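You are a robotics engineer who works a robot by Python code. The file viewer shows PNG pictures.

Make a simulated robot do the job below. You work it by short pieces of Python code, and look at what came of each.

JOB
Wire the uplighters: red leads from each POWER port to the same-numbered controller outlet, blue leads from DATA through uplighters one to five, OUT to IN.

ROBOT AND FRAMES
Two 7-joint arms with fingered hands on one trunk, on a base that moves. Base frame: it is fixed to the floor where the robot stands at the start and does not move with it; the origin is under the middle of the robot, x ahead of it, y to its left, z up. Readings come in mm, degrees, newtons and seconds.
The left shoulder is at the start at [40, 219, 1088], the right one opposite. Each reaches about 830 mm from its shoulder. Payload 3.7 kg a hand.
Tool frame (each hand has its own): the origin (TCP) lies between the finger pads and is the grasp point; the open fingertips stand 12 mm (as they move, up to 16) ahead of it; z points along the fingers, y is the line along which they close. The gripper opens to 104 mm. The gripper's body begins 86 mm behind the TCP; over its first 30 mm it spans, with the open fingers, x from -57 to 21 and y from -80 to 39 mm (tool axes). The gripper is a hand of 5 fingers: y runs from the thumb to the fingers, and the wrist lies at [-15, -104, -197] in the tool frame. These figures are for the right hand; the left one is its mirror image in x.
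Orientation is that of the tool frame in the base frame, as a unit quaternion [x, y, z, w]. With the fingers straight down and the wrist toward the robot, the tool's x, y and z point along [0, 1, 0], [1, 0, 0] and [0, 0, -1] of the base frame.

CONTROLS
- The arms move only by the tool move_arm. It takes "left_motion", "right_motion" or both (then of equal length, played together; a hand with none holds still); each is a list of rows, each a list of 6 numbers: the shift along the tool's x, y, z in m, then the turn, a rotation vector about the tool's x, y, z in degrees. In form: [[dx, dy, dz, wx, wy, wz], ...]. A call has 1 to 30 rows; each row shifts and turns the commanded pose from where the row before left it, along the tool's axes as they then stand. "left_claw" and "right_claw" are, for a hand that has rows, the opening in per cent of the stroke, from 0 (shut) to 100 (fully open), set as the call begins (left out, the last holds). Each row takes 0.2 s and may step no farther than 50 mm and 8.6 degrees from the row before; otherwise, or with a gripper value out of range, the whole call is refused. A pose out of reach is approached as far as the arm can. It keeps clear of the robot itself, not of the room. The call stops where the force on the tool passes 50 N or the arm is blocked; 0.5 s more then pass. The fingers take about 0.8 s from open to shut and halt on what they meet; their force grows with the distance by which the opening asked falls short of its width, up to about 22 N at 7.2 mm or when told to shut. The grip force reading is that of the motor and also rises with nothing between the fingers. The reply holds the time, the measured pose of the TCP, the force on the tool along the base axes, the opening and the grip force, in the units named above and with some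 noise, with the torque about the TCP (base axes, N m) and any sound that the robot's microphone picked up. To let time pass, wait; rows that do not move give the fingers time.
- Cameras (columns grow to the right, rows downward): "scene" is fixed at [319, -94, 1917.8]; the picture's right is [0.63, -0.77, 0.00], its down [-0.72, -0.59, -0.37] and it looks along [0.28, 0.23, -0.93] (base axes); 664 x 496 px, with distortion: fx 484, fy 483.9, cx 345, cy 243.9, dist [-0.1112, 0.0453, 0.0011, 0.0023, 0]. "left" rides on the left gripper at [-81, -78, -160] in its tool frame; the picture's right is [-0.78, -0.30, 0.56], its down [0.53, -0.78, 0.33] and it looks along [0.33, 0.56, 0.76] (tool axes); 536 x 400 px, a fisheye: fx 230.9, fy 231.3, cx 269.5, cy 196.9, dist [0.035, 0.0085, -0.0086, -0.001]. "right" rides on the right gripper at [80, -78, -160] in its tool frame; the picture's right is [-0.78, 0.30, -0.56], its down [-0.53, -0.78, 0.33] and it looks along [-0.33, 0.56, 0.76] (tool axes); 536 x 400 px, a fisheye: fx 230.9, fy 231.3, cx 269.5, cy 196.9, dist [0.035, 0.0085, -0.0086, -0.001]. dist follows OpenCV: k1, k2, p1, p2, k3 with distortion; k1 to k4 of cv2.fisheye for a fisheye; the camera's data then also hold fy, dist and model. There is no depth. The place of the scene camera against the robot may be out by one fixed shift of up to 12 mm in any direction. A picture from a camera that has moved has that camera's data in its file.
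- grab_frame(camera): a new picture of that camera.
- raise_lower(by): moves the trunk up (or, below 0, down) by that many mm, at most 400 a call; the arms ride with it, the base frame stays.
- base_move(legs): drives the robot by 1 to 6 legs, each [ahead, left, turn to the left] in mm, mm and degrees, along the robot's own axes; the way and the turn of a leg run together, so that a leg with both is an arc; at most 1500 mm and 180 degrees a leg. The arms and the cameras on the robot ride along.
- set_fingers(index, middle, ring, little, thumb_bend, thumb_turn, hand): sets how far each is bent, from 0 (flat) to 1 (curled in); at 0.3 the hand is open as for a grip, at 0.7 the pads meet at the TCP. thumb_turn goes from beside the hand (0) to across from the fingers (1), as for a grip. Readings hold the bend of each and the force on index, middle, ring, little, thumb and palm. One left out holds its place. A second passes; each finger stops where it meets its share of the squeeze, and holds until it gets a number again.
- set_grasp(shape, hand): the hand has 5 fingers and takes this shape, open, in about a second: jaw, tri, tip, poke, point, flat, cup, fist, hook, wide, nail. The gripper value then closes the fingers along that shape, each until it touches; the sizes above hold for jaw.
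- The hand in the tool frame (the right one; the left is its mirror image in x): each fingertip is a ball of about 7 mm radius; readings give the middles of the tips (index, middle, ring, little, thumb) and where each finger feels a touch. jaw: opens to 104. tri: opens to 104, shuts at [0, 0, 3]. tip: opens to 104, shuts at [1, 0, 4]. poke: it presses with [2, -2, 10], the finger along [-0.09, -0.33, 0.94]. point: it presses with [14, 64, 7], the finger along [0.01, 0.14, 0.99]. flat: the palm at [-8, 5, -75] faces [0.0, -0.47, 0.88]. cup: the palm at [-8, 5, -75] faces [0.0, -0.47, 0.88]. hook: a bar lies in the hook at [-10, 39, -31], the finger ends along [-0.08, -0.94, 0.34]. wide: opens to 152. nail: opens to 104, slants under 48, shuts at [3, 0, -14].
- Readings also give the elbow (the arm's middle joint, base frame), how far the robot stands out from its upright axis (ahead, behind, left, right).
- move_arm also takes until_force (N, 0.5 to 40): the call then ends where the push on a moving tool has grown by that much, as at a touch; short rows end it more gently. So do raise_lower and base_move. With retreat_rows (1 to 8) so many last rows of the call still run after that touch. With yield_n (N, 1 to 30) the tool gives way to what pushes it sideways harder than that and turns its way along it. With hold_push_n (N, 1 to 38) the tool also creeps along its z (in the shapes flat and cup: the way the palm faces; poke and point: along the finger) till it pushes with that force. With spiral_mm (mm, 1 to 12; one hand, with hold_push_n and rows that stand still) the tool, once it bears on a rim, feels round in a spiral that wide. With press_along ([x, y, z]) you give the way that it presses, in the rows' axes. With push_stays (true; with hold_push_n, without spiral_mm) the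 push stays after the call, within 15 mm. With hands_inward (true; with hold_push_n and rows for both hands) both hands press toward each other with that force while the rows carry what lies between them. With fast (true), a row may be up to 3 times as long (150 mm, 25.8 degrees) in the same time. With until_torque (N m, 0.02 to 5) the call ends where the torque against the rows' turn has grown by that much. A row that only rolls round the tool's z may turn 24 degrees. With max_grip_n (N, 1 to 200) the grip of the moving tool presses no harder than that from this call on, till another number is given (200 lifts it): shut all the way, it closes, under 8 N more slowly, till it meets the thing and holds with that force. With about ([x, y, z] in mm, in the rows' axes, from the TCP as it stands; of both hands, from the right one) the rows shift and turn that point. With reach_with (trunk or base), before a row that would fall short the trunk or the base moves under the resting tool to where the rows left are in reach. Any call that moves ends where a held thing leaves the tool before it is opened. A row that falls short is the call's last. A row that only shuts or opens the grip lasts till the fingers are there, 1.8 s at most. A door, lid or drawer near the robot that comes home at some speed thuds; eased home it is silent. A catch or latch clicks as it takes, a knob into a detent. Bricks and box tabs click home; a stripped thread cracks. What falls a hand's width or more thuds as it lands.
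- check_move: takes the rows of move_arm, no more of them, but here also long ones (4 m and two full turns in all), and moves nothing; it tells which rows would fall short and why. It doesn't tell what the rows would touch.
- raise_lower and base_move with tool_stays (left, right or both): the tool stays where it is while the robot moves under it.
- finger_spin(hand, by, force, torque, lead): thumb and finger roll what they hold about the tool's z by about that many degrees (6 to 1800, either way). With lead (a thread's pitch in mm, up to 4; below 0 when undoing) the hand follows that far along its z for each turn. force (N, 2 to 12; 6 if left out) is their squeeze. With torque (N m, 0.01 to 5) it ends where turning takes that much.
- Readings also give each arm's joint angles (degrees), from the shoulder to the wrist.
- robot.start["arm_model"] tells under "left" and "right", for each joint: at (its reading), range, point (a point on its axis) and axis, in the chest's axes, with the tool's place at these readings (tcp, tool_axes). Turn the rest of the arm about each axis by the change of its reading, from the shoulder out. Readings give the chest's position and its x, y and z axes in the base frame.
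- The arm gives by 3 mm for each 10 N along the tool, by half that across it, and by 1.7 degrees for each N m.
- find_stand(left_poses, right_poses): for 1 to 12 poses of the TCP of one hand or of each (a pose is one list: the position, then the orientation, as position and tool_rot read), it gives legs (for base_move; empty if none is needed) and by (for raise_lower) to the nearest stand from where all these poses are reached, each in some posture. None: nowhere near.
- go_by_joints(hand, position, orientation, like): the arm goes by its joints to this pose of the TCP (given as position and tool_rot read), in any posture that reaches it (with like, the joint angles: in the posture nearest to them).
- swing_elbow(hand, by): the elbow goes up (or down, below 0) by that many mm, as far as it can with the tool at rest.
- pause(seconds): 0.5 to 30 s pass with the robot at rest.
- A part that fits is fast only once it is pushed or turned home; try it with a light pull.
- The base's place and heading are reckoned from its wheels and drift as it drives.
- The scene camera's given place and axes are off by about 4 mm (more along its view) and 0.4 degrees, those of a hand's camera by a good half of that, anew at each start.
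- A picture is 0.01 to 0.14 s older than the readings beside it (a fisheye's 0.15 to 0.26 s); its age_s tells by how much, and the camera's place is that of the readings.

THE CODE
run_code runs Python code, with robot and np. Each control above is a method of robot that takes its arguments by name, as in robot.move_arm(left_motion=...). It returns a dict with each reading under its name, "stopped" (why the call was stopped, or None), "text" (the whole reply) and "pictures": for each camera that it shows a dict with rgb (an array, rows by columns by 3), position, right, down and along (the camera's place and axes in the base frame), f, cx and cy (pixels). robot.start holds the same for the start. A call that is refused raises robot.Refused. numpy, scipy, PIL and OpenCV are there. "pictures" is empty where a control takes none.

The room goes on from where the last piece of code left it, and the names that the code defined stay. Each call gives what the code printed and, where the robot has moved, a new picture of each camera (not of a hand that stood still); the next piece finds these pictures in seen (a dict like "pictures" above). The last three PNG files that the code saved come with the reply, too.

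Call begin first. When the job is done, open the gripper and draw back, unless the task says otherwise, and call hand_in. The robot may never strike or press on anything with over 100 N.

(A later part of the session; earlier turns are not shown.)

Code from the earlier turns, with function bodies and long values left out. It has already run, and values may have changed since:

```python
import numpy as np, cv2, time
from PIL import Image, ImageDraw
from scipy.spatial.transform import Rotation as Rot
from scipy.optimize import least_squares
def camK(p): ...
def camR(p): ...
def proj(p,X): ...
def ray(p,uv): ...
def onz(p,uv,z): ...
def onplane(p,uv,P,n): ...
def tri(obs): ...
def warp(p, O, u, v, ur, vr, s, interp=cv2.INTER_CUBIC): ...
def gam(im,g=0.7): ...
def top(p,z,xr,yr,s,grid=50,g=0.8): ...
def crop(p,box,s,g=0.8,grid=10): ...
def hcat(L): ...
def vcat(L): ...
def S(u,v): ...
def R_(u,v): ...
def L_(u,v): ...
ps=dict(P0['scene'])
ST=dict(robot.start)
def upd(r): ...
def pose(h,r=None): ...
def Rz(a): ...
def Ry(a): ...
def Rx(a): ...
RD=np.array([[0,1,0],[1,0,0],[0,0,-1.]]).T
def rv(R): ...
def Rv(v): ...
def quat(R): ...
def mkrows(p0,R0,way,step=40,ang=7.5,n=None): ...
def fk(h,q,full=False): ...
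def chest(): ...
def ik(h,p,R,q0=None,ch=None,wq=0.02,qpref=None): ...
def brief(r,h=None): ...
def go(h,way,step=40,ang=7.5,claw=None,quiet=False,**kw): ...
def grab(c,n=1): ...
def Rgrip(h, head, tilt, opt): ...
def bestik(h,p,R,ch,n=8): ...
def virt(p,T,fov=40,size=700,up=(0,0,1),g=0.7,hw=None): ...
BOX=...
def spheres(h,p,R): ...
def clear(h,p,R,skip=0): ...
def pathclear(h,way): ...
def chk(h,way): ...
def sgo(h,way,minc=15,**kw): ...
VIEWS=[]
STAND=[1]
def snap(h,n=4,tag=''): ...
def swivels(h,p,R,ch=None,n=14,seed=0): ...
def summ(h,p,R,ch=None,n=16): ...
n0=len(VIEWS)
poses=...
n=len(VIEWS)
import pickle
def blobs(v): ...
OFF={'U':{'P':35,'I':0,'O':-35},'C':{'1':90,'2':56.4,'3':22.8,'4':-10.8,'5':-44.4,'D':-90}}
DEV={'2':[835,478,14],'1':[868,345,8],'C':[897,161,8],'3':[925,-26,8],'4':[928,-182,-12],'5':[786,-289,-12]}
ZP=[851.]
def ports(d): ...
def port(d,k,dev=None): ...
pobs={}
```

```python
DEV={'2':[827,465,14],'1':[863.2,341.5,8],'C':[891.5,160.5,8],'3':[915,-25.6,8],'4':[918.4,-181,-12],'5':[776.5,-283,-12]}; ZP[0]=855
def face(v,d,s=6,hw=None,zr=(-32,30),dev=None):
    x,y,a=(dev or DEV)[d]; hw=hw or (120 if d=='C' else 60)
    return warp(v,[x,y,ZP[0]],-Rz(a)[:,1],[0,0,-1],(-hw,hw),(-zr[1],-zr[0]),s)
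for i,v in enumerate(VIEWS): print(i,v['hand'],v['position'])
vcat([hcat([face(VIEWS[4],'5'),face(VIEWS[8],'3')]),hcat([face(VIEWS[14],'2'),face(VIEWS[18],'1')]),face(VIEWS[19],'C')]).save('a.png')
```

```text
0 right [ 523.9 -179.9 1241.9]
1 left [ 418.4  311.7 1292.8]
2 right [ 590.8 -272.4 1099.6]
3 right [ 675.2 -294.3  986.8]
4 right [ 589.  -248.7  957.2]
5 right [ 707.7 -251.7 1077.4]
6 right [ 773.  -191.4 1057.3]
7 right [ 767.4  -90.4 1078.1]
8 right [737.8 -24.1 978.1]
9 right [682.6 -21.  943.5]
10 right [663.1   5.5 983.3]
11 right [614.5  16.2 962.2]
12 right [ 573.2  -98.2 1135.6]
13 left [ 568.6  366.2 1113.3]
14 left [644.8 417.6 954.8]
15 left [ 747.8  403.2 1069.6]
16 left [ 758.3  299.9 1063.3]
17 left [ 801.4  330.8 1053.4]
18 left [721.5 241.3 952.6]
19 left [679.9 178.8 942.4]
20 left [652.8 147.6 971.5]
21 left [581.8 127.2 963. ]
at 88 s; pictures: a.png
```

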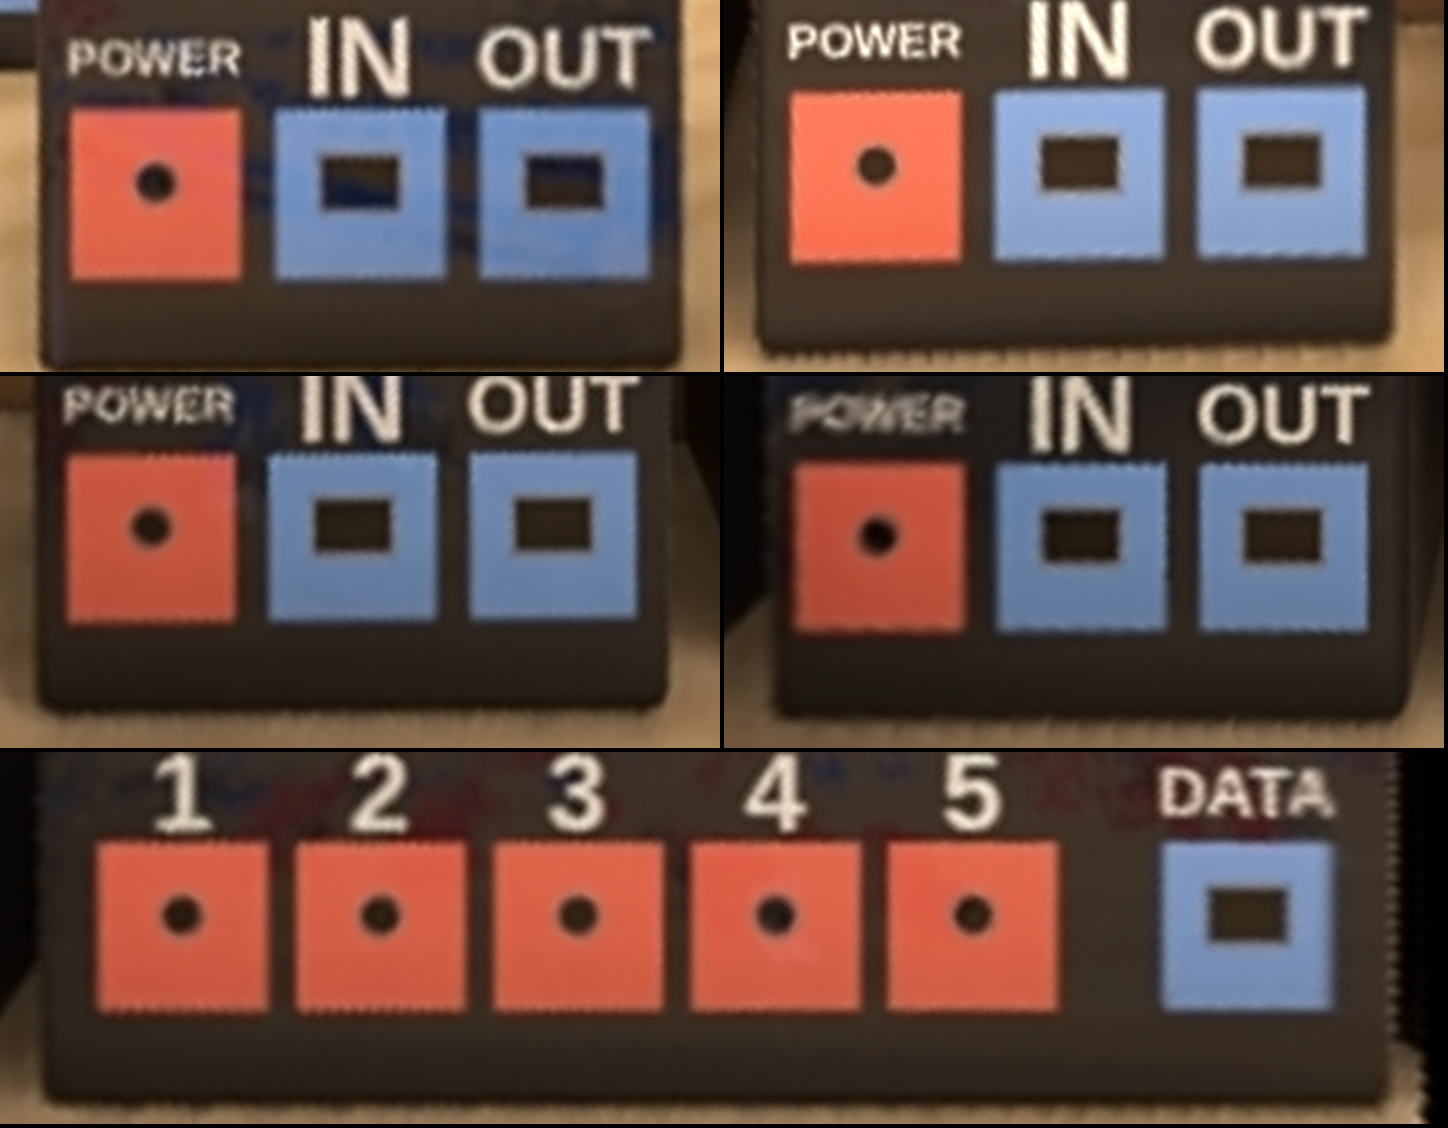

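```python
lib4=r'''
from scipy.ndimage import gaussian_filter, map_coordinates
OFF={'U':{'P':34,'I':0,'O':-34},'C':{'1':89,'2':56,'3':23,'4':-10,'5':-43,'D':-89}}
def ports(d): return OFF['C' if d=='C' else 'U']
def port(d,k,dev=None):
    x,y,z,a=(dev or DEV)[d]; return np.array([x,y,z])+Rz(a)[:,1]*ports(d)[k]
CAL={'left':np.zeros(6),'right':np.zeros(6)}
def cal(v,c=None):
    if 'raw' not in v: v['raw']=(np.array(v['position']),camR(v))
    c=CAL[v['hand']] if c is None else c
    p,R=v['raw']; R2=R@Rv(c[3:6]); o=dict(v); o['position']=p+R@c[:3]; o['right'],o['down'],o['along']=R2.T
    if len(c)>6: o['f']=v['f']*(1+c[6]/100); o['fy']=v['fy']*(1+c[6]/100)
    return o
TS=4
def mktpl(blue):
    a=-16.5+(np.arange(33*TS)+.5)/TS; b=-13.5+(np.arange(32*TS)+.5)/TS
    A,B=np.meshgrid(a,b); T=((abs(A)<14)&(B>-12)&(B<16)).astype(np.float32)
    T[(abs(A)<6.6)&(abs(B)<4.6) if blue else np.hypot(A,B)<3.3]=0
    return gaussian_filter(T,0.6*TS)
TPL={False:mktpl(False),True:mktpl(True)}
def findport(v,d,k,sr=6,dev=None):
    dev=dev or DEV; P=port(d,k,dev); a=dev[d][3]; n=Rz(a)[:,0]; u=-Rz(a)[:,1]; blue=k in 'IOD'
    w=P-v['position']; D=np.linalg.norm(w); c=w@n/D
    if c<0.12: return None
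    uv=proj(v,P+np.array([[s*15*u[0],s*15*u[1],t*15] for s in(1,-1) for t in(1,-1)]))
    if (uv<2).any() or (uv[:,0]>533).any() or (uv[:,1]>397).any() or (np.hypot(uv[:,0]-269.5,uv[:,1]-197)>262).any(): return None
    im=warp(v,P,u,[0,0,-1],(-16.5-sr,16.5+sr),(-13.5-sr,18.5+sr),TS).astype(np.float32)
    ch=(im[...,2]-0.5*im[...,0]) if blue else (im[...,0]-0.5*im[...,2])
    M=cv2.matchTemplate(ch,TPL[blue],cv2.TM_CCOEFF_NORMED); j,i=np.unravel_index(M.argmax(),M.shape)
    if min(i,j)==0 or i==M.shape[1]-1 or j==M.shape[0]-1: return None
    di=.5*(M[j,i-1]-M[j,i+1])/(M[j,i-1]-2*M[j,i]+M[j,i+1]); dj=.5*(M[j-1,i]-M[j+1,i])/(M[j-1,i]-2*M[j,i]+M[j+1,i])
    du=(i+di)/TS-sr; dv=(j+dj)/TS-sr
    return proj(v,P+u*du-np.array([0,0,dv])),M[j,i],(du,dv),D,c
'''
open('lib4.py','w').write(lib4); exec(lib4)
DEV={k:[v[0],v[1],857.,v[2]] for k,v in DEV.items()}
DK=list(DEV)
def collect(views,thr=0.88,sr=7):
    O=[]
    for i,v in enumerate(views):
        vc=cal(v)
        for d in DEV:
            for k in ports(d):
                f=findport(vc,d,k,sr)
                if f and f[1]>thr and f[3]<450: O.append((i,d,k,f[0],f[1]))
    return O
def BA(views,O,nf=6):
    def un(x):
        return {'left':x[:nf],'right':x[nf:2*nf]},{d:x[2*nf+4*j:2*nf+4*j+4] for j,d in enumerate(DK)}
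    def f(x):
        c,dev=un(x); vc={i:cal(views[i],c[views[i]['hand']]) for i in set(o[0] for o in O)}
        return np.concatenate([proj(vc[i],port(d,k,dev))-uv for i,d,k,uv,s in O]+[x[:2*nf]*0.02])
    x0=np.concatenate([np.r_[CAL[h],np.zeros(3)][:nf] for h in('left','right')]+[DEV[d] for d in DK])
    s=least_squares(f,x0,loss='soft_l1',f_scale=0.4); c,dev=un(s.x)
    return c,dev,s.fun[:2*len(O)].reshape(-1,2)
for it in range(3):
    O=collect(VIEWS); c,dev,res=BA(VIEWS,O); CAL.update(c); DEV.update(dev)
    print(len(O),np.sqrt((res**2).mean()),c)
print(DEV)
for i in range(len(VIEWS)):
    m=[j for j,o in enumerate(O) if o[0]==i]
    if m: print(i,VIEWS[i]['hand'],len(m),res[m].mean(0),res[m].std(0))
```

```text
102 0.4884209939985905 {'left': array([ 3.18,  1.34, -2.57, -0.17,  0.1 ,  0.11]), 'right': array([-1.82,  1.48,  1.77, -0.13,  0.38,  0.14])}
109 0.5034550932394157 {'left': array([ 2.85,  1.08, -2.95, -0.16,  0.13,  0.13]), 'right': array([-0.87,  1.42,  2.14, -0.12,  0.25,  0.12])}
111 0.5060953320633531 {'left': array([ 2.87,  1.12, -2.99, -0.15,  0.13,  0.13]), 'right': array([-0.61,  1.53,  2.25, -0.1 ,  0.21,  0.11])}
{'2': array([828.25, 464.34, 855.83,  14.91]), '1': array([864.47, 339.49, 854.3 ,   8.1 ]), 'C': array([891.69, 157.1 , 853.78,   8.4 ]), '3': array([917.22, -27.51, 854.52,   8.15]), '4': array([ 917.93, -180.67,  854.92,  -11.27]), '5': array([ 778.23, -285.54,  853.28,  -12.23])}
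2 right 5 [0.83 0.98] [0.41 0.47]
3 right 2 [-0.06 -1.21] [0.33 0.  ]
4 right 5 [ 0.35 -0.74] [0.13 0.59]
5 right 3 [0.21 0.65] [0.04 0.15]
6 right 1 [-0.5   0.64] [0. 0.]
7 right 5 [ 0.01 -0.17] [0.06 0.12]
8 right 6 [-0.01  0.58] [0.22 0.21]
9 right 7 [-0.57 -0.23] [0.5 0.3]
10 right 9 [-0.29 -0.65] [0.18 0.18]
11 right 8 [0.18 0.21] [0.19 0.2 ]
12 right 6 [-0.12  0.18] [0.33 0.17]
13 left 8 [ 0.08 -0.21] [0.09 0.25]
14 left 4 [-1.2   0.64] [0.14 0.62]
15 left 5 [0.1  0.55] [0.07 0.24]
16 left 6 [-0.33 -0.02] [0.09 0.23]
17 left 4 [ 0.19 -0.12] [0.18 0.11]
18 left 4 [ 0.01 -0.18] [0.13 0.04]
19 left 8 [ 0.51 -0.2 ] [0.52 0.18]
20 left 10 [ 0.06 -0.02] [0.16 0.17]
21 left 5 [-0.32  0.3 ] [0.38 0.31]
at 88 s; pictures: none, as the robot has not moved
```

```python
ZT=824.3
for d in DEV:
    x,y,z,a=DEV[d]; BOX[d][:3]=[x,y,a]; BOX[d][3]=106 if d!='C' else 226
hcat([top(cal(VIEWS[19]),836,(720,860),(90,250),5,grid=10),top(cal(VIEWS[6]),836,(760,900),(-240,-100),5,grid=10)]).save('a.png')
hcat([virt(cal(VIEWS[10]),[775,-40,830],hw=35,size=700),virt(cal(VIEWS[4]),[670,-395,830],hw=35,size=700)]).save('b.png')
```

```text
at 88 s; pictures: a.png, b.png
```

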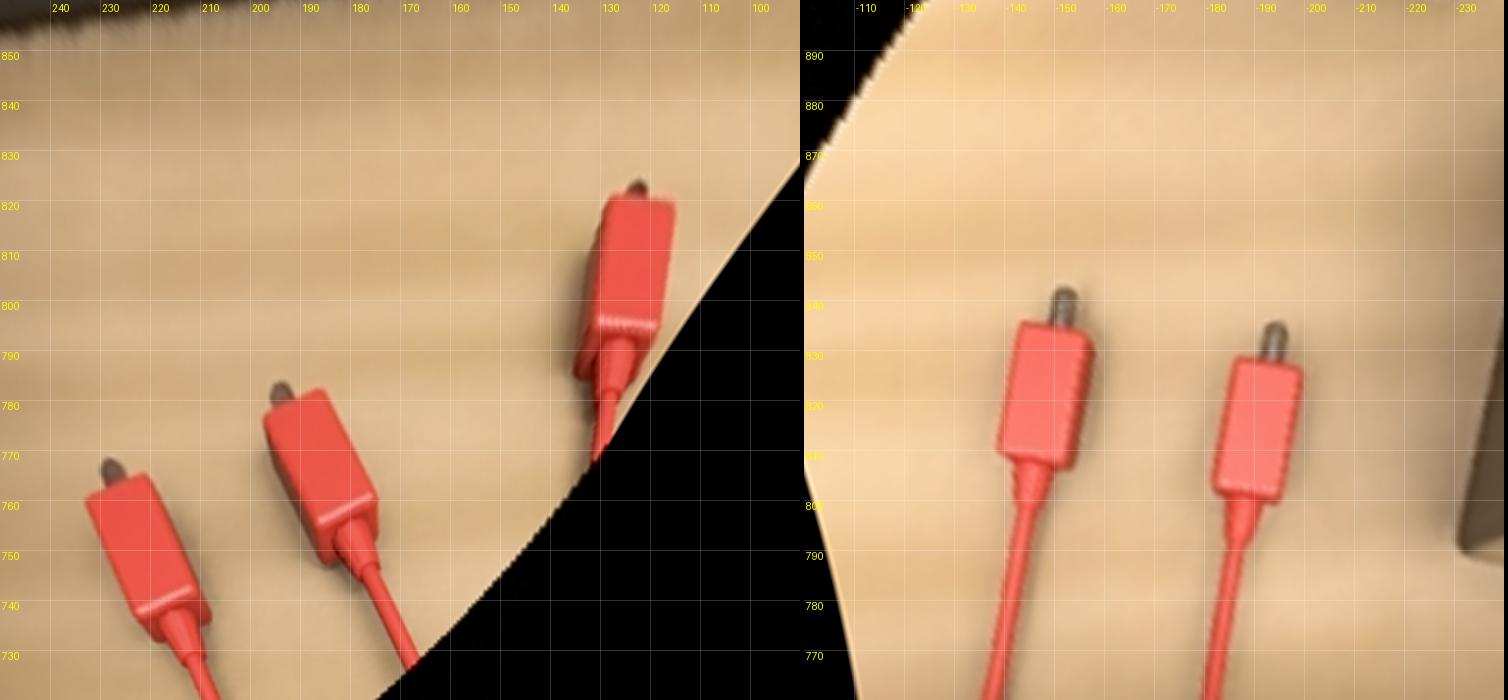

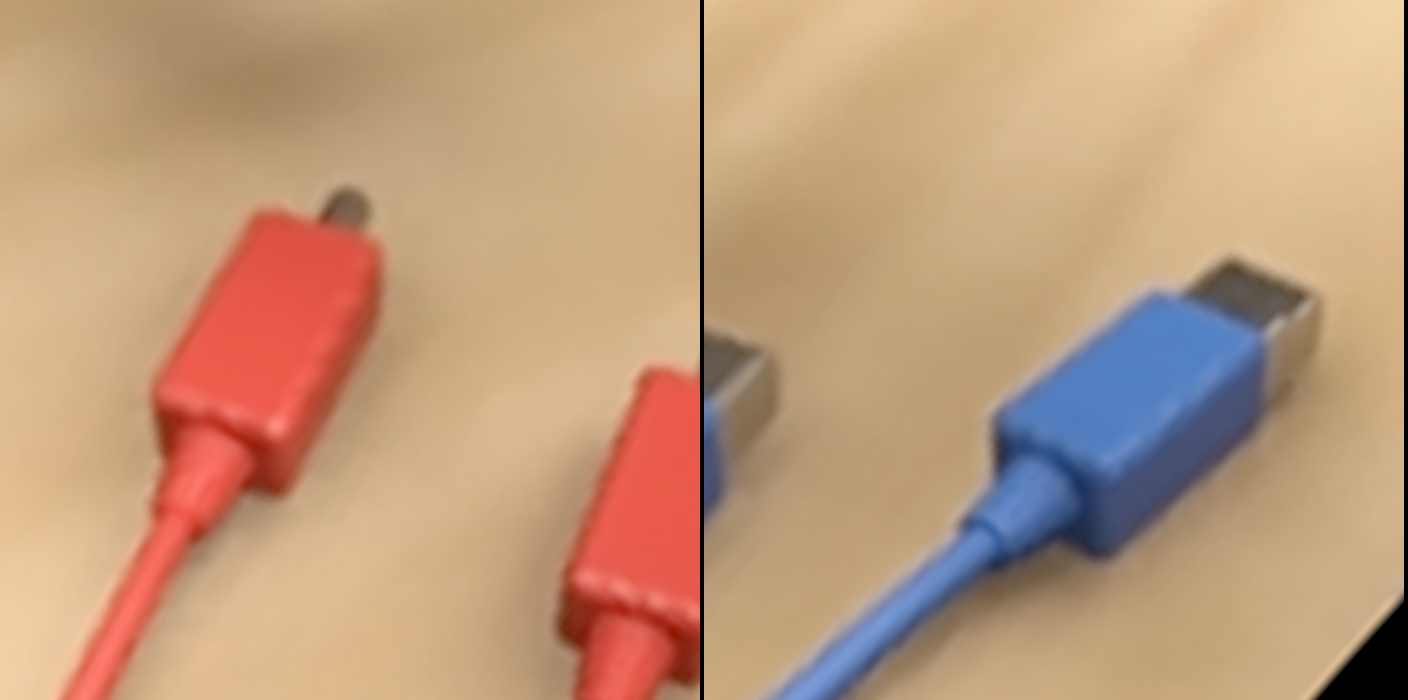

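```python
lib5=r'''
from scipy.spatial import ConvexHull
DIM={'r':[27.,14.,13.],'b':[30.,16.,13.]}; RR=1.3
TIP={'r':[9.,5.2,5.2],'b':[12.,12.,8.]}
SG=np.array([[a,b,c] for a in(0,1) for b in(-1,1) for c in(-1,1)],float)
def corners(dim,r=RR):
    L,W,H=dim; return np.c_[np.where(SG[:,0]==0,-r,-L+r),SG[:,1]*(W/2-r),SG[:,2]*(H/2-r)]
def plugness(c,col):
    c=c.astype(float)+3
    if col=='r': return np.clip((c[...,0]/c[...,1]-1.45)/0.3,0,1)*np.clip((c[...,0]-35)/25,0,1)
    return np.clip((c[...,2]/c[...,0]-1.1)/0.3,0,1)*np.clip((c[...,2]-25)/25,0,1)
def samp(im,uv):
    uv=uv.astype(np.float32); return cv2.remap(im.astype(np.float32),uv[...,0],uv[...,1],cv2.INTER_CUBIC)
def segdist(P,a,b):
    d=b-a; t=np.clip((P-a)@d/(d@d+1e-9),0,1); return np.linalg.norm(P-a-t[:,None]*d,axis=1)
def occl(v,X,caps):
    # is X hidden behind any capsule (a,b,r)?
    hid=np.zeros(len(X),bool); C=v['position']; d=X-C; D=np.linalg.norm(d,axis=1); d=d/D[:,None]
    for a,b,r in caps:
        for t in np.linspace(0,1,12):
            s=a+(b-a)*t-C; al=d@s; hid|=(np.linalg.norm(s-al[:,None]*d,axis=1)<r)&(al<D+1)
    return hid
def edges(v,col,p,R,dim,sr,caps=()):
    Cn=corners(dim); U=proj(v,Cn@R.T+p)
    if not np.isfinite(U).all() or U.min()<3 or U[:,0].max()>v['rgb'].shape[1]-3 or U[:,1].max()>v['rgb'].shape[0]-3: return None
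    hv=ConvexHull(U).vertices; cen=U.mean(0); I=[]
    for a,b in zip(hv,np.roll(hv,-1)):
        n=int(np.linalg.norm(U[a]-U[b])/1.3)
        I+=[(a,b,(k+.5)/n) for k in range(n)]
    I=np.array(I); a=I[:,0].astype(int); b=I[:,1].astype(int); t=I[:,2:3]
    X=(Cn[a]*(1-t)+Cn[b]*t)@R.T+p; e=(Cn[b]-Cn[a])@R.T
    n3=np.cross(e,X-v['position']); n3/=np.linalg.norm(n3,axis=1)[:,None]
    n3*=np.sign(((X-(p-R[:,0]*dim[0]/2))*n3).sum(1))[:,None]
    u0=proj(v,X+n3*RR); tg=proj(v,X+e*.01)-proj(v,X); n2=np.c_[-tg[:,1],tg[:,0]]; n2/=np.linalg.norm(n2,axis=1)[:,None]
    n2*=np.sign(((u0-cen)*n2).sum(1))[:,None]
    s=np.arange(-sr-2,sr+2.01,.25); Cc=samp(v['rgb'],u0[:,None]+n2[:,None]*s[None,:,None]); pl=plugness(Cc,col); k=6
    sc=np.zeros(pl.shape); sc[:,8:-8]=(pl[:,8-k:-8-k]*(1-pl[:,8+k:-8+k])*np.linalg.norm(Cc[:,6:-10]-Cc[:,10:-6],axis=2))
    j=sc.argmax(1); ar=np.arange(len(j)); j=np.clip(j,8,len(s)-9)
    ci=Cc[ar,j-k]; co=Cc[ar,j+k]; ok=(pl[ar,j-k]>.7)&(pl[ar,j+k]<.3)&(j>8)&(j<len(s)-9)
    W=Cc[ar[:,None],j[:,None]+np.arange(-k,k+1)]; dc=ci-co
    f=np.clip(((W-co[:,None])*dc[:,None]).sum(2)/((dc*dc).sum(1)[:,None]+1e-6),0,1)
    off=s[j]-k*.25+(f.sum(1)-.5*f[:,0]-.5*f[:,-1])*.25
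    ub=proj(v,np.array([[-dim[0],0,0],[-dim[0]-14,0,0]])@R.T+p); ppm=v['f']/np.linalg.norm(p-v['position'])
    ok&=segdist(u0,ub[0],ub[1])>4.3*ppm+.5
    if len(caps): ok&=~occl(v,X+n3*RR,caps)
    if v['model']=='fisheye': ok&=np.hypot(u0[:,0]-269.5,u0[:,1]-197)<262
    return dict(a=a[ok],b=b[ok],t=t[ok],n3=n3[ok],n2=n2[ok],uv=(u0+n2*off[:,None])[ok],n=len(ok))
def eres(v,E,p,R,dim):
    Cn=corners(dim); X=(Cn[E['a']]*(1-E['t'])+Cn[E['b']]*E['t'])@R.T+p+E['n3']*RR
    return ((proj(v,X)-E['uv'])*E['n2']).sum(1)
def fitplug(vs,col,p,R,srs=(7,4,2.5,2,1.5),wp=(.02,.02,.02),wr=(.02,.02,.02),caps=(),fitdim=False,shift=False):
    # priors wp, wr act along the plug's axes at the start pose, about the body's middle
    dim=np.array(DIM[col]); R0=R.copy(); c0=np.array(p,float)-R0[:,0]*dim[0]/2; x=np.zeros(9+2*len(vs))
    def un(x):
        R=R0@Rv(x[3:6]); return c0+R0@x[:3]+R[:,0]*dim[0]/2,R,dim+(x[6:9] if fitdim else 0)
    for sr in srs:
        p,R,dm=un(x); Es=[edges(v,col,p,R,dm,sr,caps) for v in vs]
        def f(x):
            p,R,dm=un(x)
            return np.concatenate([eres(v,E,p,R,dm)+(E['n2']@x[9+2*i:11+2*i] if shift else 0) for i,(v,E) in enumerate(zip(vs,Es)) if E and len(E['a'])]+[np.zeros(1)])
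        def g(x):
            r=f(x); c=max(.3,sr/6); r=np.sign(r)*c*np.sqrt(np.log1p((r/c)**2))
            return np.r_[r,x[:3]*wp,x[3:6]*wr,x[6:9]*.01,x[9:]*(.4)]
        x=least_squares(g,x,method='lm',max_nfev=300).x
    p,R,dm=un(x); r=f(x)
    return dict(p=p,R=R,dim=dm,col=col,rms=round(float(np.median(abs(r))*1.48),2),n=[(len(E['a']),E['n']) if E else None for E in Es],Es=Es,x=x)
def hpr(R):
    a=Rot.from_matrix(R).as_euler('ZYX',degrees=True); return np.array([a[0],-a[1],a[2]])  # heading, pitch up, roll
def overlay(v,F,hw=32,size=520,g=.7,extra=(),T=None,E=None):
    p,R,col=F['p'],F['R'],F['col']; L,W,H=DIM[col]; T=p-R[:,0]*9 if T is None else T
    d=T-v['position']; D=np.linalg.norm(d); d/=D; up=np.array([0,0,1.]) if abs(d[2])<.8 else R[:,0]
    I=virt(v,T,size=size,hw=hw,up=up,g=g); Dr=ImageDraw.Draw(I,'RGBA'); u=np.cross(d,up); u/=np.linalg.norm(u); w=np.cross(d,u)
    def px(X):
        q=np.asarray(X)-v['position']; q=q*D/(q@d); return (size/2+q@u*size/2/hw-.5,size/2+q@w*size/2/hw-.5)
    def box(C,c):
        for i in range(8):
            for j in range(i):
                if (SG[i]!=SG[j]).sum()==1: Dr.line([px(R@C[i]+p),px(R@C[j]+p)],fill=c)
    box(corners(DIM[col],0.35),(255,255,255,130)); tl,tw,th=TIP[col]
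    if col=='b': box(corners(TIP[col],0)+[tl,0,0],(0,255,0,170))
    else:
        a=np.linspace(0,6.283,20)
        for xx in(0,tl): Dr.line([px(p+R@[xx,tw/2*np.cos(t),tw/2*np.sin(t)]) for t in a],fill=(0,255,0,170))
    if E:
        for uv in E['uv']:
            a,b=px(v['position']+ray(v,uv)*D); Dr.ellipse([a-1.2,b-1.2,a+1.2,b+1.2],fill=(255,255,0))
    for poly in extra: Dr.line([px(q) for q in poly],fill=(0,255,255,200))
    return I
def show(vs,F,name='a.png',**kw):
    L=[overlay(v,F,E=E,**kw) for v,E in zip(vs,F.get('Es',[None]*len(vs)))]
    vcat([hcat(L[i:i+3]) for i in range(0,len(L),3)]).save(name)
'''
open('lib5.py','w').write(lib5); exec(lib5)
t=time.time()
vs=[cal(VIEWS[i]) for i in(6,7,8,9,12,21)]
F=fitplug(vs,'r',[834,-151,831],Rz(-9),fitdim=True,shift=True); print(F['p'],hpr(F['R']),F['dim'],F['rms'],F['n'],time.time()-t)
show(vs,F)
vs=[cal(VIEWS[i]) for i in(19,20,21,10,11)]
F=fitplug(vs,'r',[777,191,831],Rz(25),fitdim=True,shift=True); print(F['p'],hpr(F['R']),F['dim'],F['rms'],F['n'])
vs=[cal(VIEWS[i]) for i in(2,3,4,5,6,7)]
F=fitplug(vs,'b',[742,-350,831],Rz(-80),fitdim=True,shift=True); print(F['p'],hpr(F['R']),F['dim'],F['rms'],F['n'])
show(vs,F,'b.png')
```

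```text
[ 835.79 -149.78  827.52] [-10.19  -0.34   0.18] [27.7  14.94 12.03] 0.14 [(56, 63), (46, 53), (58, 65), (46, 59), (25, 30), (26, 30)] 1.5091607570648193
[784.22 191.81 825.76] [25.59 -3.35  0.87] [27.63 14.61 12.76] 0.13 [(83, 98), (57, 68), (39, 49), (41, 54), (39, 45)]
[ 739.98 -350.95  826.73] [-81.36   0.35  -9.56] [27.52 13.22 13.76] 0.13 [(18, 46), (73, 85), (56, 64), (38, 50), (38, 45), (21, 34)]
at 88 s; pictures: a.png, b.png
```

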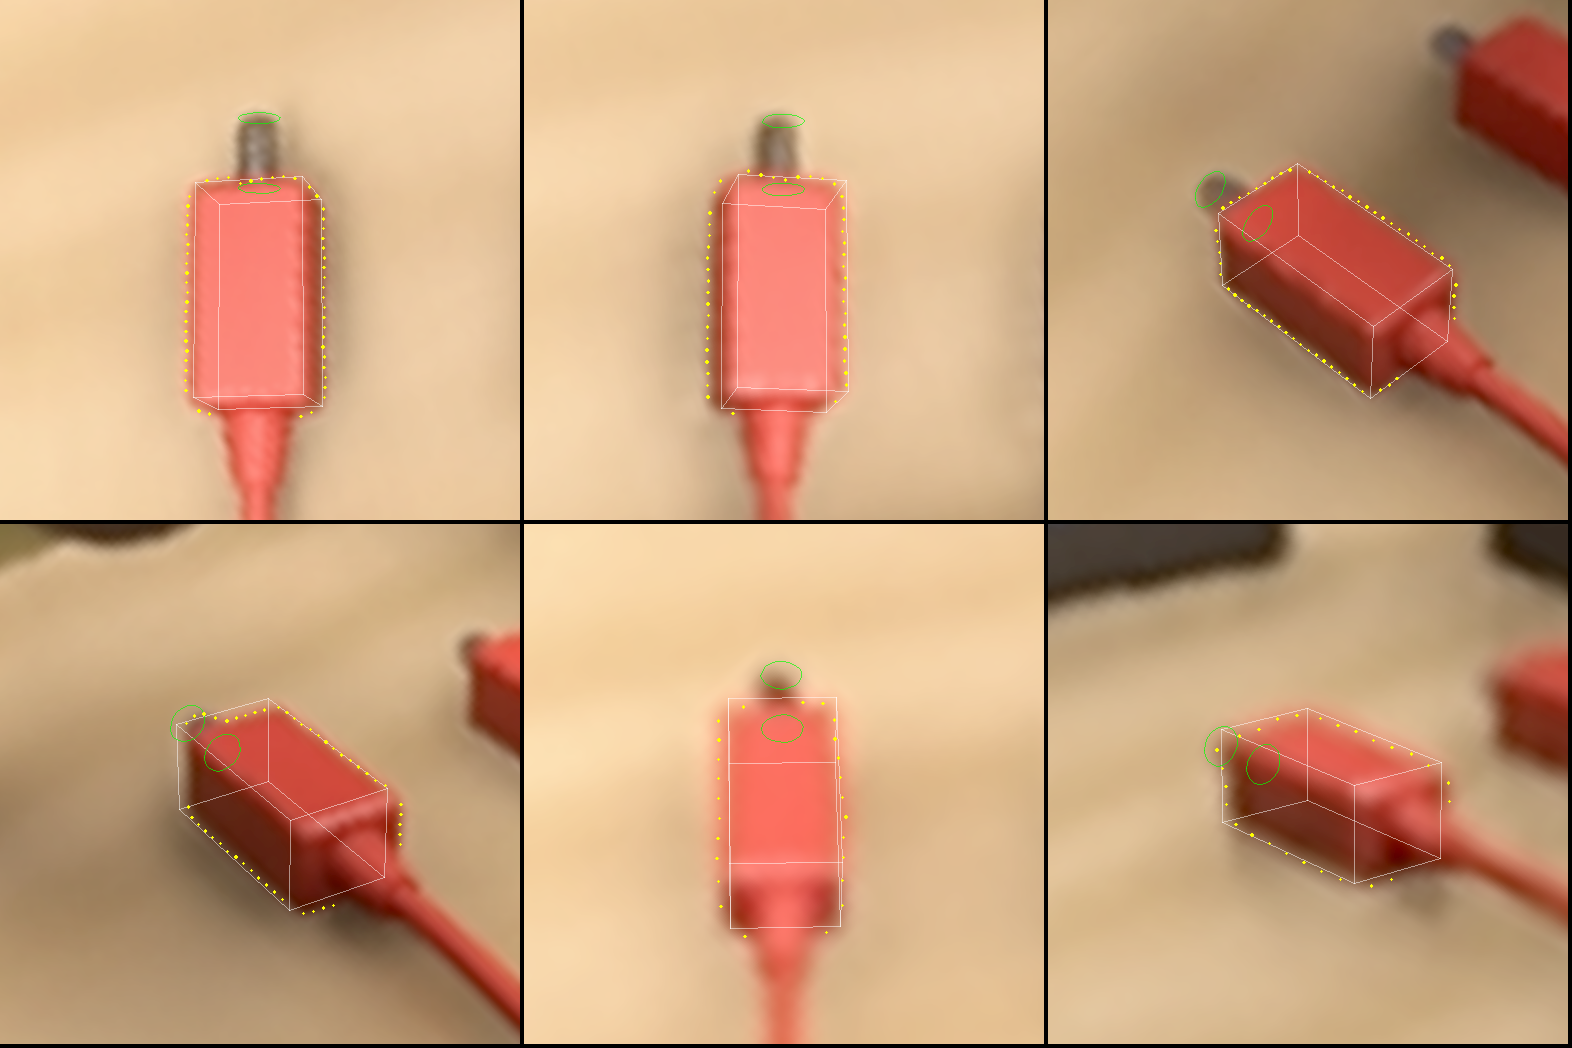

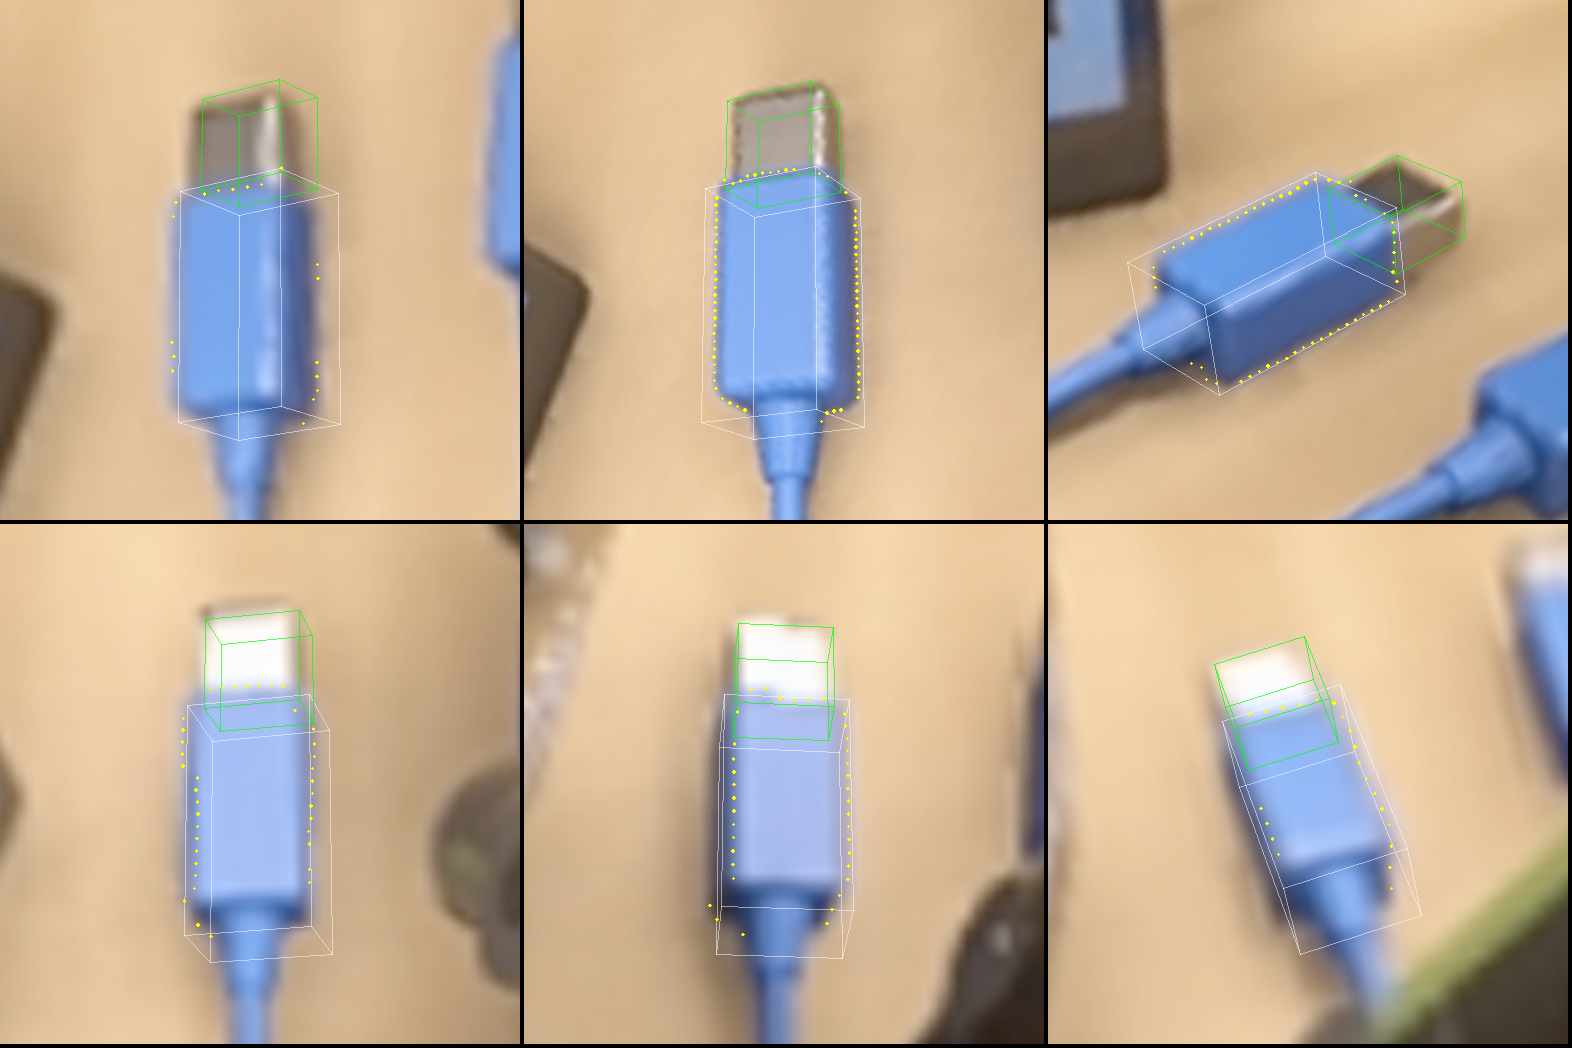

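```python
lib5=lib5.replace("(c[...,2]/c[...,0]-1.1)/0.3","(c[...,2]/c[...,0]-0.98)/0.25"); open('lib5.py','w').write(lib5); exec(lib5)
for ids,col,p,a in [((6,7,8,9,12,21),'r',[834,-151,828],-9),((19,20,21,10,11),'r',[783,191,828],25),((2,3,4,5,6,7),'b',[742,-350,828],-80),((13,14,15,18),'b',[738,420,828],0),((13,14,15,18),'r',[725,520,828],22)]:
    F=fitplug([cal(VIEWS[i]) for i in ids],col,p,Rz(a),fitdim=True,shift=True,wr=(3,3,.02)); print(col,F['p'],hpr(F['R']),F['dim'],F['rms'],F['n'])
R=Rgrip('left',8,0,'B')
way=[([740,300,900],Rz(20)@Ry(-20)@RD),([790,330,860],R),([790,330,842],R)]
print(pathclear('left',way),chk('left',way))
sgo('left',way,minc=3)
r=go('left',[([790,330,824],R)],step=2,until_force=2); print(r['text'][:900])
```

```text
r [ 835.79 -149.78  827.64] [-10.11  -0.02   0.01] [27.67 14.97 11.96] 0.15 [(56, 63), (46, 53), (59, 66), (45, 59), (25, 30), (26, 30)]
r [783.68 191.47 827.02] [25.75 -0.06  0.01] [26.9  14.76 12.46] 0.19 [(64, 98), (58, 69), (41, 50), (37, 54), (40, 46)]
b [ 740.88 -351.6   826.04] [-80.83  -0.01   0.  ] [27.68 14.75 12.35] 0.17 [(36, 46), (48, 85), (57, 64), (35, 51), (34, 47), (29, 35)]
b [733.19 420.81 827.52] [-3.75  0.01  0.02] [27.58 14.14 12.78] 0.15 [(35, 40), (92, 103), (15, 54), (59, 65)]
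r [731.95 522.85 827.03] [20.99 -0.01 -0.01] [27.86 14.74 12.74] 0.11 [(31, 37), (67, 77), (22, 50), (32, 44)]
(np.float64(5.7), 'table', 2) left hand would fall short: row 6 (row 6: the arm is stretched; short by 17.0 mm and 2.0 degrees; the last pose is in reach with the trunk moved by -100.0 mm; with reach_with the robot looks for a place from which the rows are in reach)
left fingertips at the last pose, as now bent (base frame): [[797.0, 345.0, 840.0], [780.0, 342.0, 840.0], [768.0, 317.0, 898.0], [757.0, 315.0, 905.0], [794.0, 312.0, 840.0]]
left p [787.3, 327.7, 844.8] F [0.3, 0.5, -0.4] w 17.2 ff [0.0, 0.0, 0.0, 0.0, 0.0, 0.0] q [80, -8, -88, 11, 48, -92, 110]
  err 4.5 mm 2.6 deg
left p [787.3, 327.9, 844.8] F [-0.4, -0.2, -0.7] w 17.2 ff [0.0, 0.0, 0.0, 0.1, 0.0, 0.0] q [80, -8, -88, 11, 48, -92, 109]
  err 21.1 mm 2.6 deg
time: 94.1
left_position: [787.3, 327.9, 844.8]
left_tool_rot: [-0.049, 0.999, 0.007, 0.005]
left_contact_force: [-0.4, -0.2, -0.7]
left_torque: [-0.02, 0.04, -0.03]
left_gripper_width: 17.2
left_grip_force: 0.1
left_shape: tri
left_bend: [0.64, 0.64, 0.95, 0.96, 0.64, 1.0]
left_finger forces: [0.0, 0.0, 0.0, 0.1, 0.0, 0.0]
left_fingertips: [[-8.5, 15.4, 4.5], [8.5, 15.4, 4.0], [24.9, -8.4, -55.5], [36.2, -9.1, -62.1], [-0.5, -17.8, 3.4]]
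left_joint angles: [79.5, -7.7, -87.5, 11.4, 48.0, -92.0, 109.4]
left_elbow: [490.8, 255.4, 1092.4]
left hand out of reach, approached as far as the arm can: row 1 (row 1: the arm is stretched; short by 3.0 mm and 0.0 degrees)
right_position: [722.1, -154.0, 1023.9]
right_tool_rot: [0.627, 0.748, 0.167, 0.14]
right_contact_force: [0.4, 0.1, 0.3]
right_torque: [0.0, 0.0, 0.01]
right_gripper_width: 16.4
right_grip_force: 0.0
right_shape: tri
right_bend: [
at 94 s; pictures: scene, left
```

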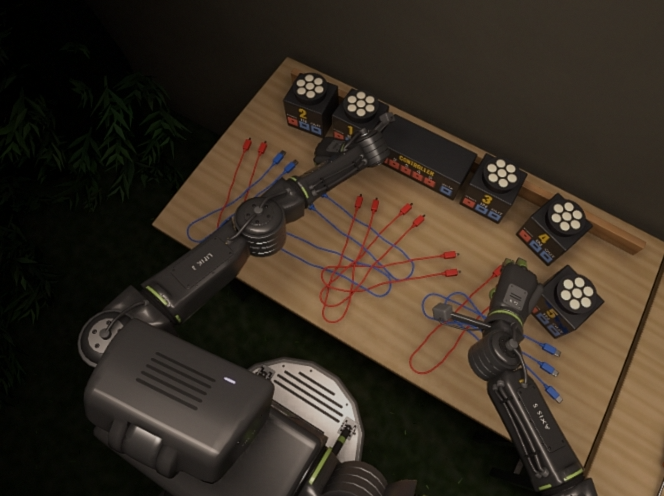

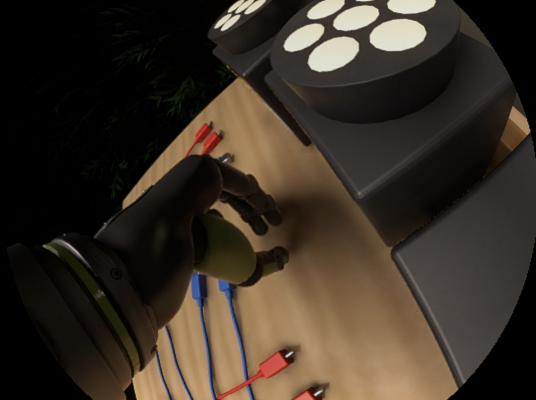

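```python
def sgo(h,way,minc=15,**kw):
    c=pathclear(h,way)
    if c[0]<minc: raise Exception('clearance %s'%(c,))
    t=chk(h,way).split('\n')[0]
    if 'every row' not in t: raise Exception(t)
    return go(h,way,**kw)
go('left',[([740,350,900],Rgrip('left',8,15,'B')),([660,450,1020],Rz(30)@Ry(-10)@RD)])
sgo('right',[([600,-230,1000],Rz(60)@RD),([480,-130,950],Rz(120)@Ry(-15)@RD)])
v=grab('right',4); print(v['position'],ST['stands out'])
Image.fromarray(gam(v['rgb'],.5)).resize((1072,800)).save('a.png')
```

```text
left p [659.8, 450.6, 1019.7] F [0.2, -0.5, 0.4] w 17.2 ff [0.0, 0.1, 0.1, 0.0, 0.1, 0.0] q [90, 64, -82, 112, 49, -81, 71]
  err 0.7 mm 0.5 deg
right p [478.5, -129.2, 948.0] F [0.1, 0.1, 0.5] w 16.4 ff [0.0, 0.0, 0.0, 0.0, 0.0, 0.0] q [114, 79, -123, 120, 142, -69, -88]
  err 2.6 mm 0.3 deg
[ 468.2 -271.1 1083.8] [587.0, 353.0, 563.0, 598.0]
at 101 s; pictures: scene, right, left, a.png
```

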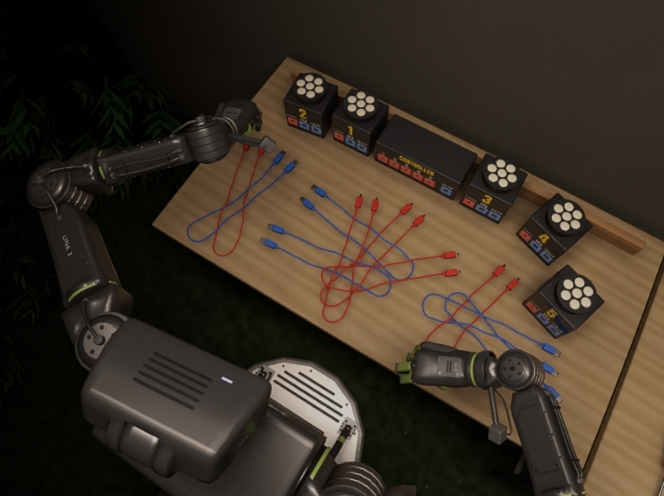

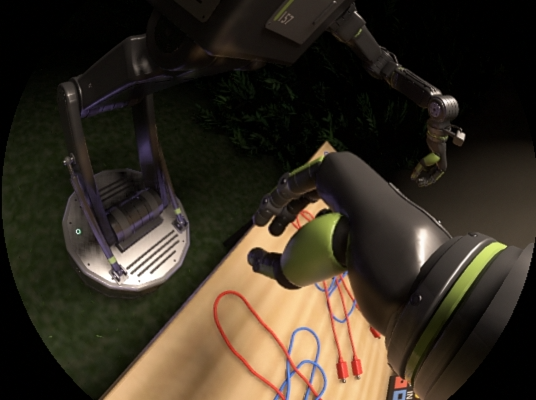

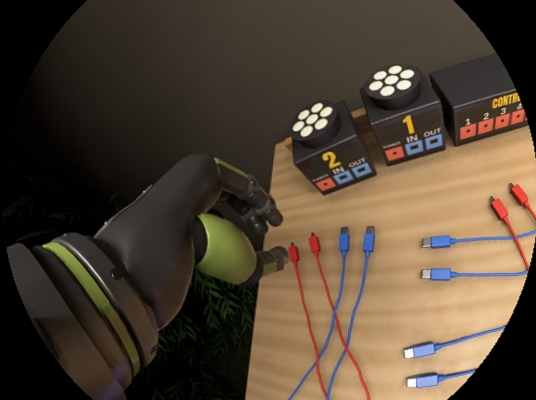

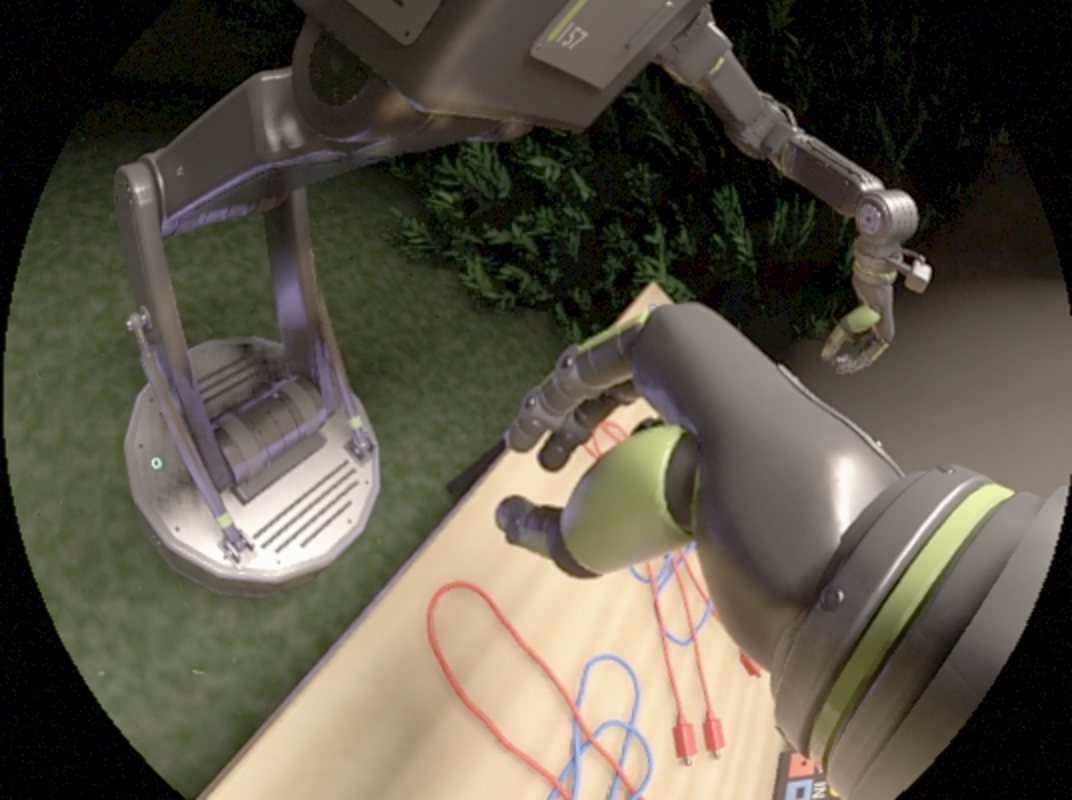

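```python
c,C=chest()
def rel(X): return (X-c*[1,1,0])@C
for nm,uv,yy in [('hipcap',(169,33),-100),('hipfront',(212,52),-100),('hip low',(175,70),-100),('chest low',(225,56),-90),('chest low far',(290,62),100)]:
    print(nm,rel(onplane(v,uv,c+C[:,1]*yy,C[:,1])))
for z in (150,250): print('disc',z,[rel(onz(v,uv,z)) for uv in[(189,235),(130,290),(63,220),(115,169)]])
print('foot L',onz(v,(226,244),30),'foot R',onz(ps,(497,468),30),onz(ps,(512,478),30))
print('table corners',onz(ps,(152.5,224),821),onz(ps,(578,481),821), onz(v,(327,142),821))
print('plant',onz(ps,(130,110),400),onz(ps,(130,110),800),onz(v,(205,110),300),onz(v,(205,110),0))
```

```text
hipcap [ -34.3  -100.23  955.18]
hipfront [  58.03 -100.23  979.8 ]
hip low [  15.12 -100.23  917.17]
chest low [ 72.92 -90.23 984.68]
chest low far [  84.91   99.77 1005.19]
disc 150 [array([163.95, 235.7 , 150.3 ]), array([ 183.23, -141.95,  150.26]), array([-195.23, -197.41,  149.66]), array([-304.31,  138.54,  149.56])]
disc 250 [array([172.57, 171.59, 250.3 ]), array([ 189.79, -165.62,  250.26]), array([-148.15, -215.14,  249.73]), array([-245.55,   84.84,  249.64])]
foot L [430.5  553.67  30.  ] foot R [ 568.58 -602.41   30.  ] [ 574.27 -664.83   30.  ]
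table corners [386.81 591.63 821.  ] [ 549.52 -540.97  821.  ] [362.78 602.88 821.  ]
plant [ 683.19 1298.68  400.  ] [587.21 931.65 800.  ] [-335.3   798.81  300.  ] [-642.84 1208.31    0.  ]
at 101 s; pictures: none, as the robot has not moved
```

```python
DIM['r'][:]=[27.6,14.5,12.2]; DIM['b'][:]=[27.6,14.4,12.3]; TIP['b'][0]=11.; ZT=821.3
QN=np.array([70,40,-80,80,45,-80,110.])
def marg(h,p,R,ch):
    best=(-99,None)
    for q0 in (QN,[90,20,-115,60,65,-85,135],[50,40,-50,80,25,-80,80]):
        q,e,m,pts=ik(h,p,R,q0,ch,wq=0.004)
        if e<1.5 and q[5]<0 and pts[3][2]>950: 
            m=min(m,q[3]-15)
            if m>best[0]: best=(m,q)
    return best
def ins_pose(h,d,k,back=17,tilt=10):
    a=DEV[d][3]; return port(d,k)-Rz(a)[:,0]*back+[0,0,4],Rgrip(h,a,tilt,'B')
def rate(h,poses,stand):
    x,y,a,z=stand; ch=(np.array([x,y,z],float),Rz(a))
    return [int(marg(h,p,R,ch)[0]) for p,R in poses]
PS=[ins_pose('left','2','P'),ins_pose('left','1','P'),ins_pose('left','C','1'),ins_pose('left','C','2'),ins_pose('left','C','3'),([717,517,832],Rgrip('left',21,8,'B')),([700,560,832],Rgrip('left',25,8,'B')),([768,184,832],Rgrip('left',26,8,'B')),([812,120,832],Rgrip('left',-5,8,'B'))]
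for st in [(290,60,8,1150),(290,60,20,1150),(290,60,20,1220),(300,0,20,1200),(320,-100,8,1150),(320,-100,20,1150),(320,-100,20,1220),(335,-200,8,1150),(335,-200,8,1220)]:
    print(st,rate('left',PS,st))
```

```text
(290, 60, 8, 1150) [25, 22, 15, 16, 10, 18, 20, -99, 13]
(290, 60, 20, 1150) [27, 21, 2, -99, -99, 24, 25, 3, -99]
(290, 60, 20, 1220) [32, 22, -99, -99, -99, 22, 24, -99, -99]
(300, 0, 20, 1200) [31, 29, 12, 4, -99, 29, 29, 6, 8]
(320, -100, 8, 1150) [29, 29, 23, 21, 20, 26, 28, -99, 17]
(320, -100, 20, 1150) [32, 32, 22, 21, 20, 29, 29, 7, 21]
(320, -100, 20, 1220) [22, 31, 26, 22, 18, 33, 34, 7, 24]
(335, -200, 8, 1150) [31, 29, 30, 27, 25, 37, 32, 6, 23]
(335, -200, 8, 1220) [21, 37, 29, 29, 26, 35, 20, 6, 20]
at 101 s; pictures: none, as the robot has not moved
```

```python
lib6=r'''
def drive(x,y,a):
    bx,by,ba=ST['robot x, y, heading']; d=Rz(ba).T@[x-bx,y-by,0]; legs=[]
    if np.hypot(*d[:2])>3: legs.append([float(d[0]),float(d[1]),0.])
    if abs(a-ba)>1: legs.append([0.,0.,float(a-ba)])
    r=upd(robot.base_move(legs=legs)); STAND[0]+=1
    print('base',r['robot x, y, heading'],r['stopped']); upd(robot.pause(seconds=0.5)); return r
def setbox():
    for d in DEV:
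        x,y,z,a=DEV[d]; BOX[d][:3]=[x,y,a]
def reloc(views,quiet=False):
    # one rigid shift of the whole table against the base frame
    for sr,thr in((14,.8),(5,.86),(3,.88)):
        O=collect(views,thr,sr); vc=[cal(v) for v in views]; c0=np.mean([port(o[1],o[2]) for o in O],0)
        def dv(x): return {d:np.r_[Rz(x[3])@(DEV[d][:3]-c0)+c0+x[:3],DEV[d][3]+x[3]] for d in DEV}
        def f(x):
            dev=dv(x); return np.concatenate([proj(vc[i],port(d,k,dev))-uv for i,d,k,uv,s in O]+[x*[.01,.01,.3,.1]])
        s=least_squares(f,np.zeros(4),loss='soft_l1',f_scale=.5); DEV.update(dv(s.x))
        if not quiet: print('reloc',len(O),s.x,round(np.sqrt((s.fun**2).mean()),2))
    setbox()
'''
open('lib6.py','w').write(lib6); exec(lib6)
sgo('right',[([560,-180,1000],Rz(70)@Ry(-15)@RD),([560,-60,1030],Rz(25)@Ry(-30)@RD)])
sgo('left',[([560,450,1030],Rz(20)@Ry(-25)@RD)])
drive(295,40,8)
reloc([snap('left'),snap('right')])
```

```text
Traceback (most recent call last):
  File "code25", line 24, in <module>
    sgo('right',[([560,-180,1000],Rz(70)@Ry(-15)@RD),([560,-60,1030],Rz(25)@Ry(-30)@RD)])
    ~~~^^^^^^^^^^^^^^^^^^^^^^^^^^^^^^^^^^^^^^^^^^^^^^^^^^^^^^^^^^^^^^^^^^^^^^^^^^^^^^^^^^
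  File "code22", line 6, in sgo
    if 'every row' not in t: raise Exception(t)
                             ^^^^^^^^^^^^^^^^^^
Exception: right hand would fall short: row 4 (row 4: joint 4 at its end (1 is at the shoulder); short by 60.0 mm and 23.0 degrees; the last pose is in reach with the trunk moved by -200.0 mm; with reach_with the robot looks for a place from which the rows are in reach)
at 101 s; pictures: scene
```

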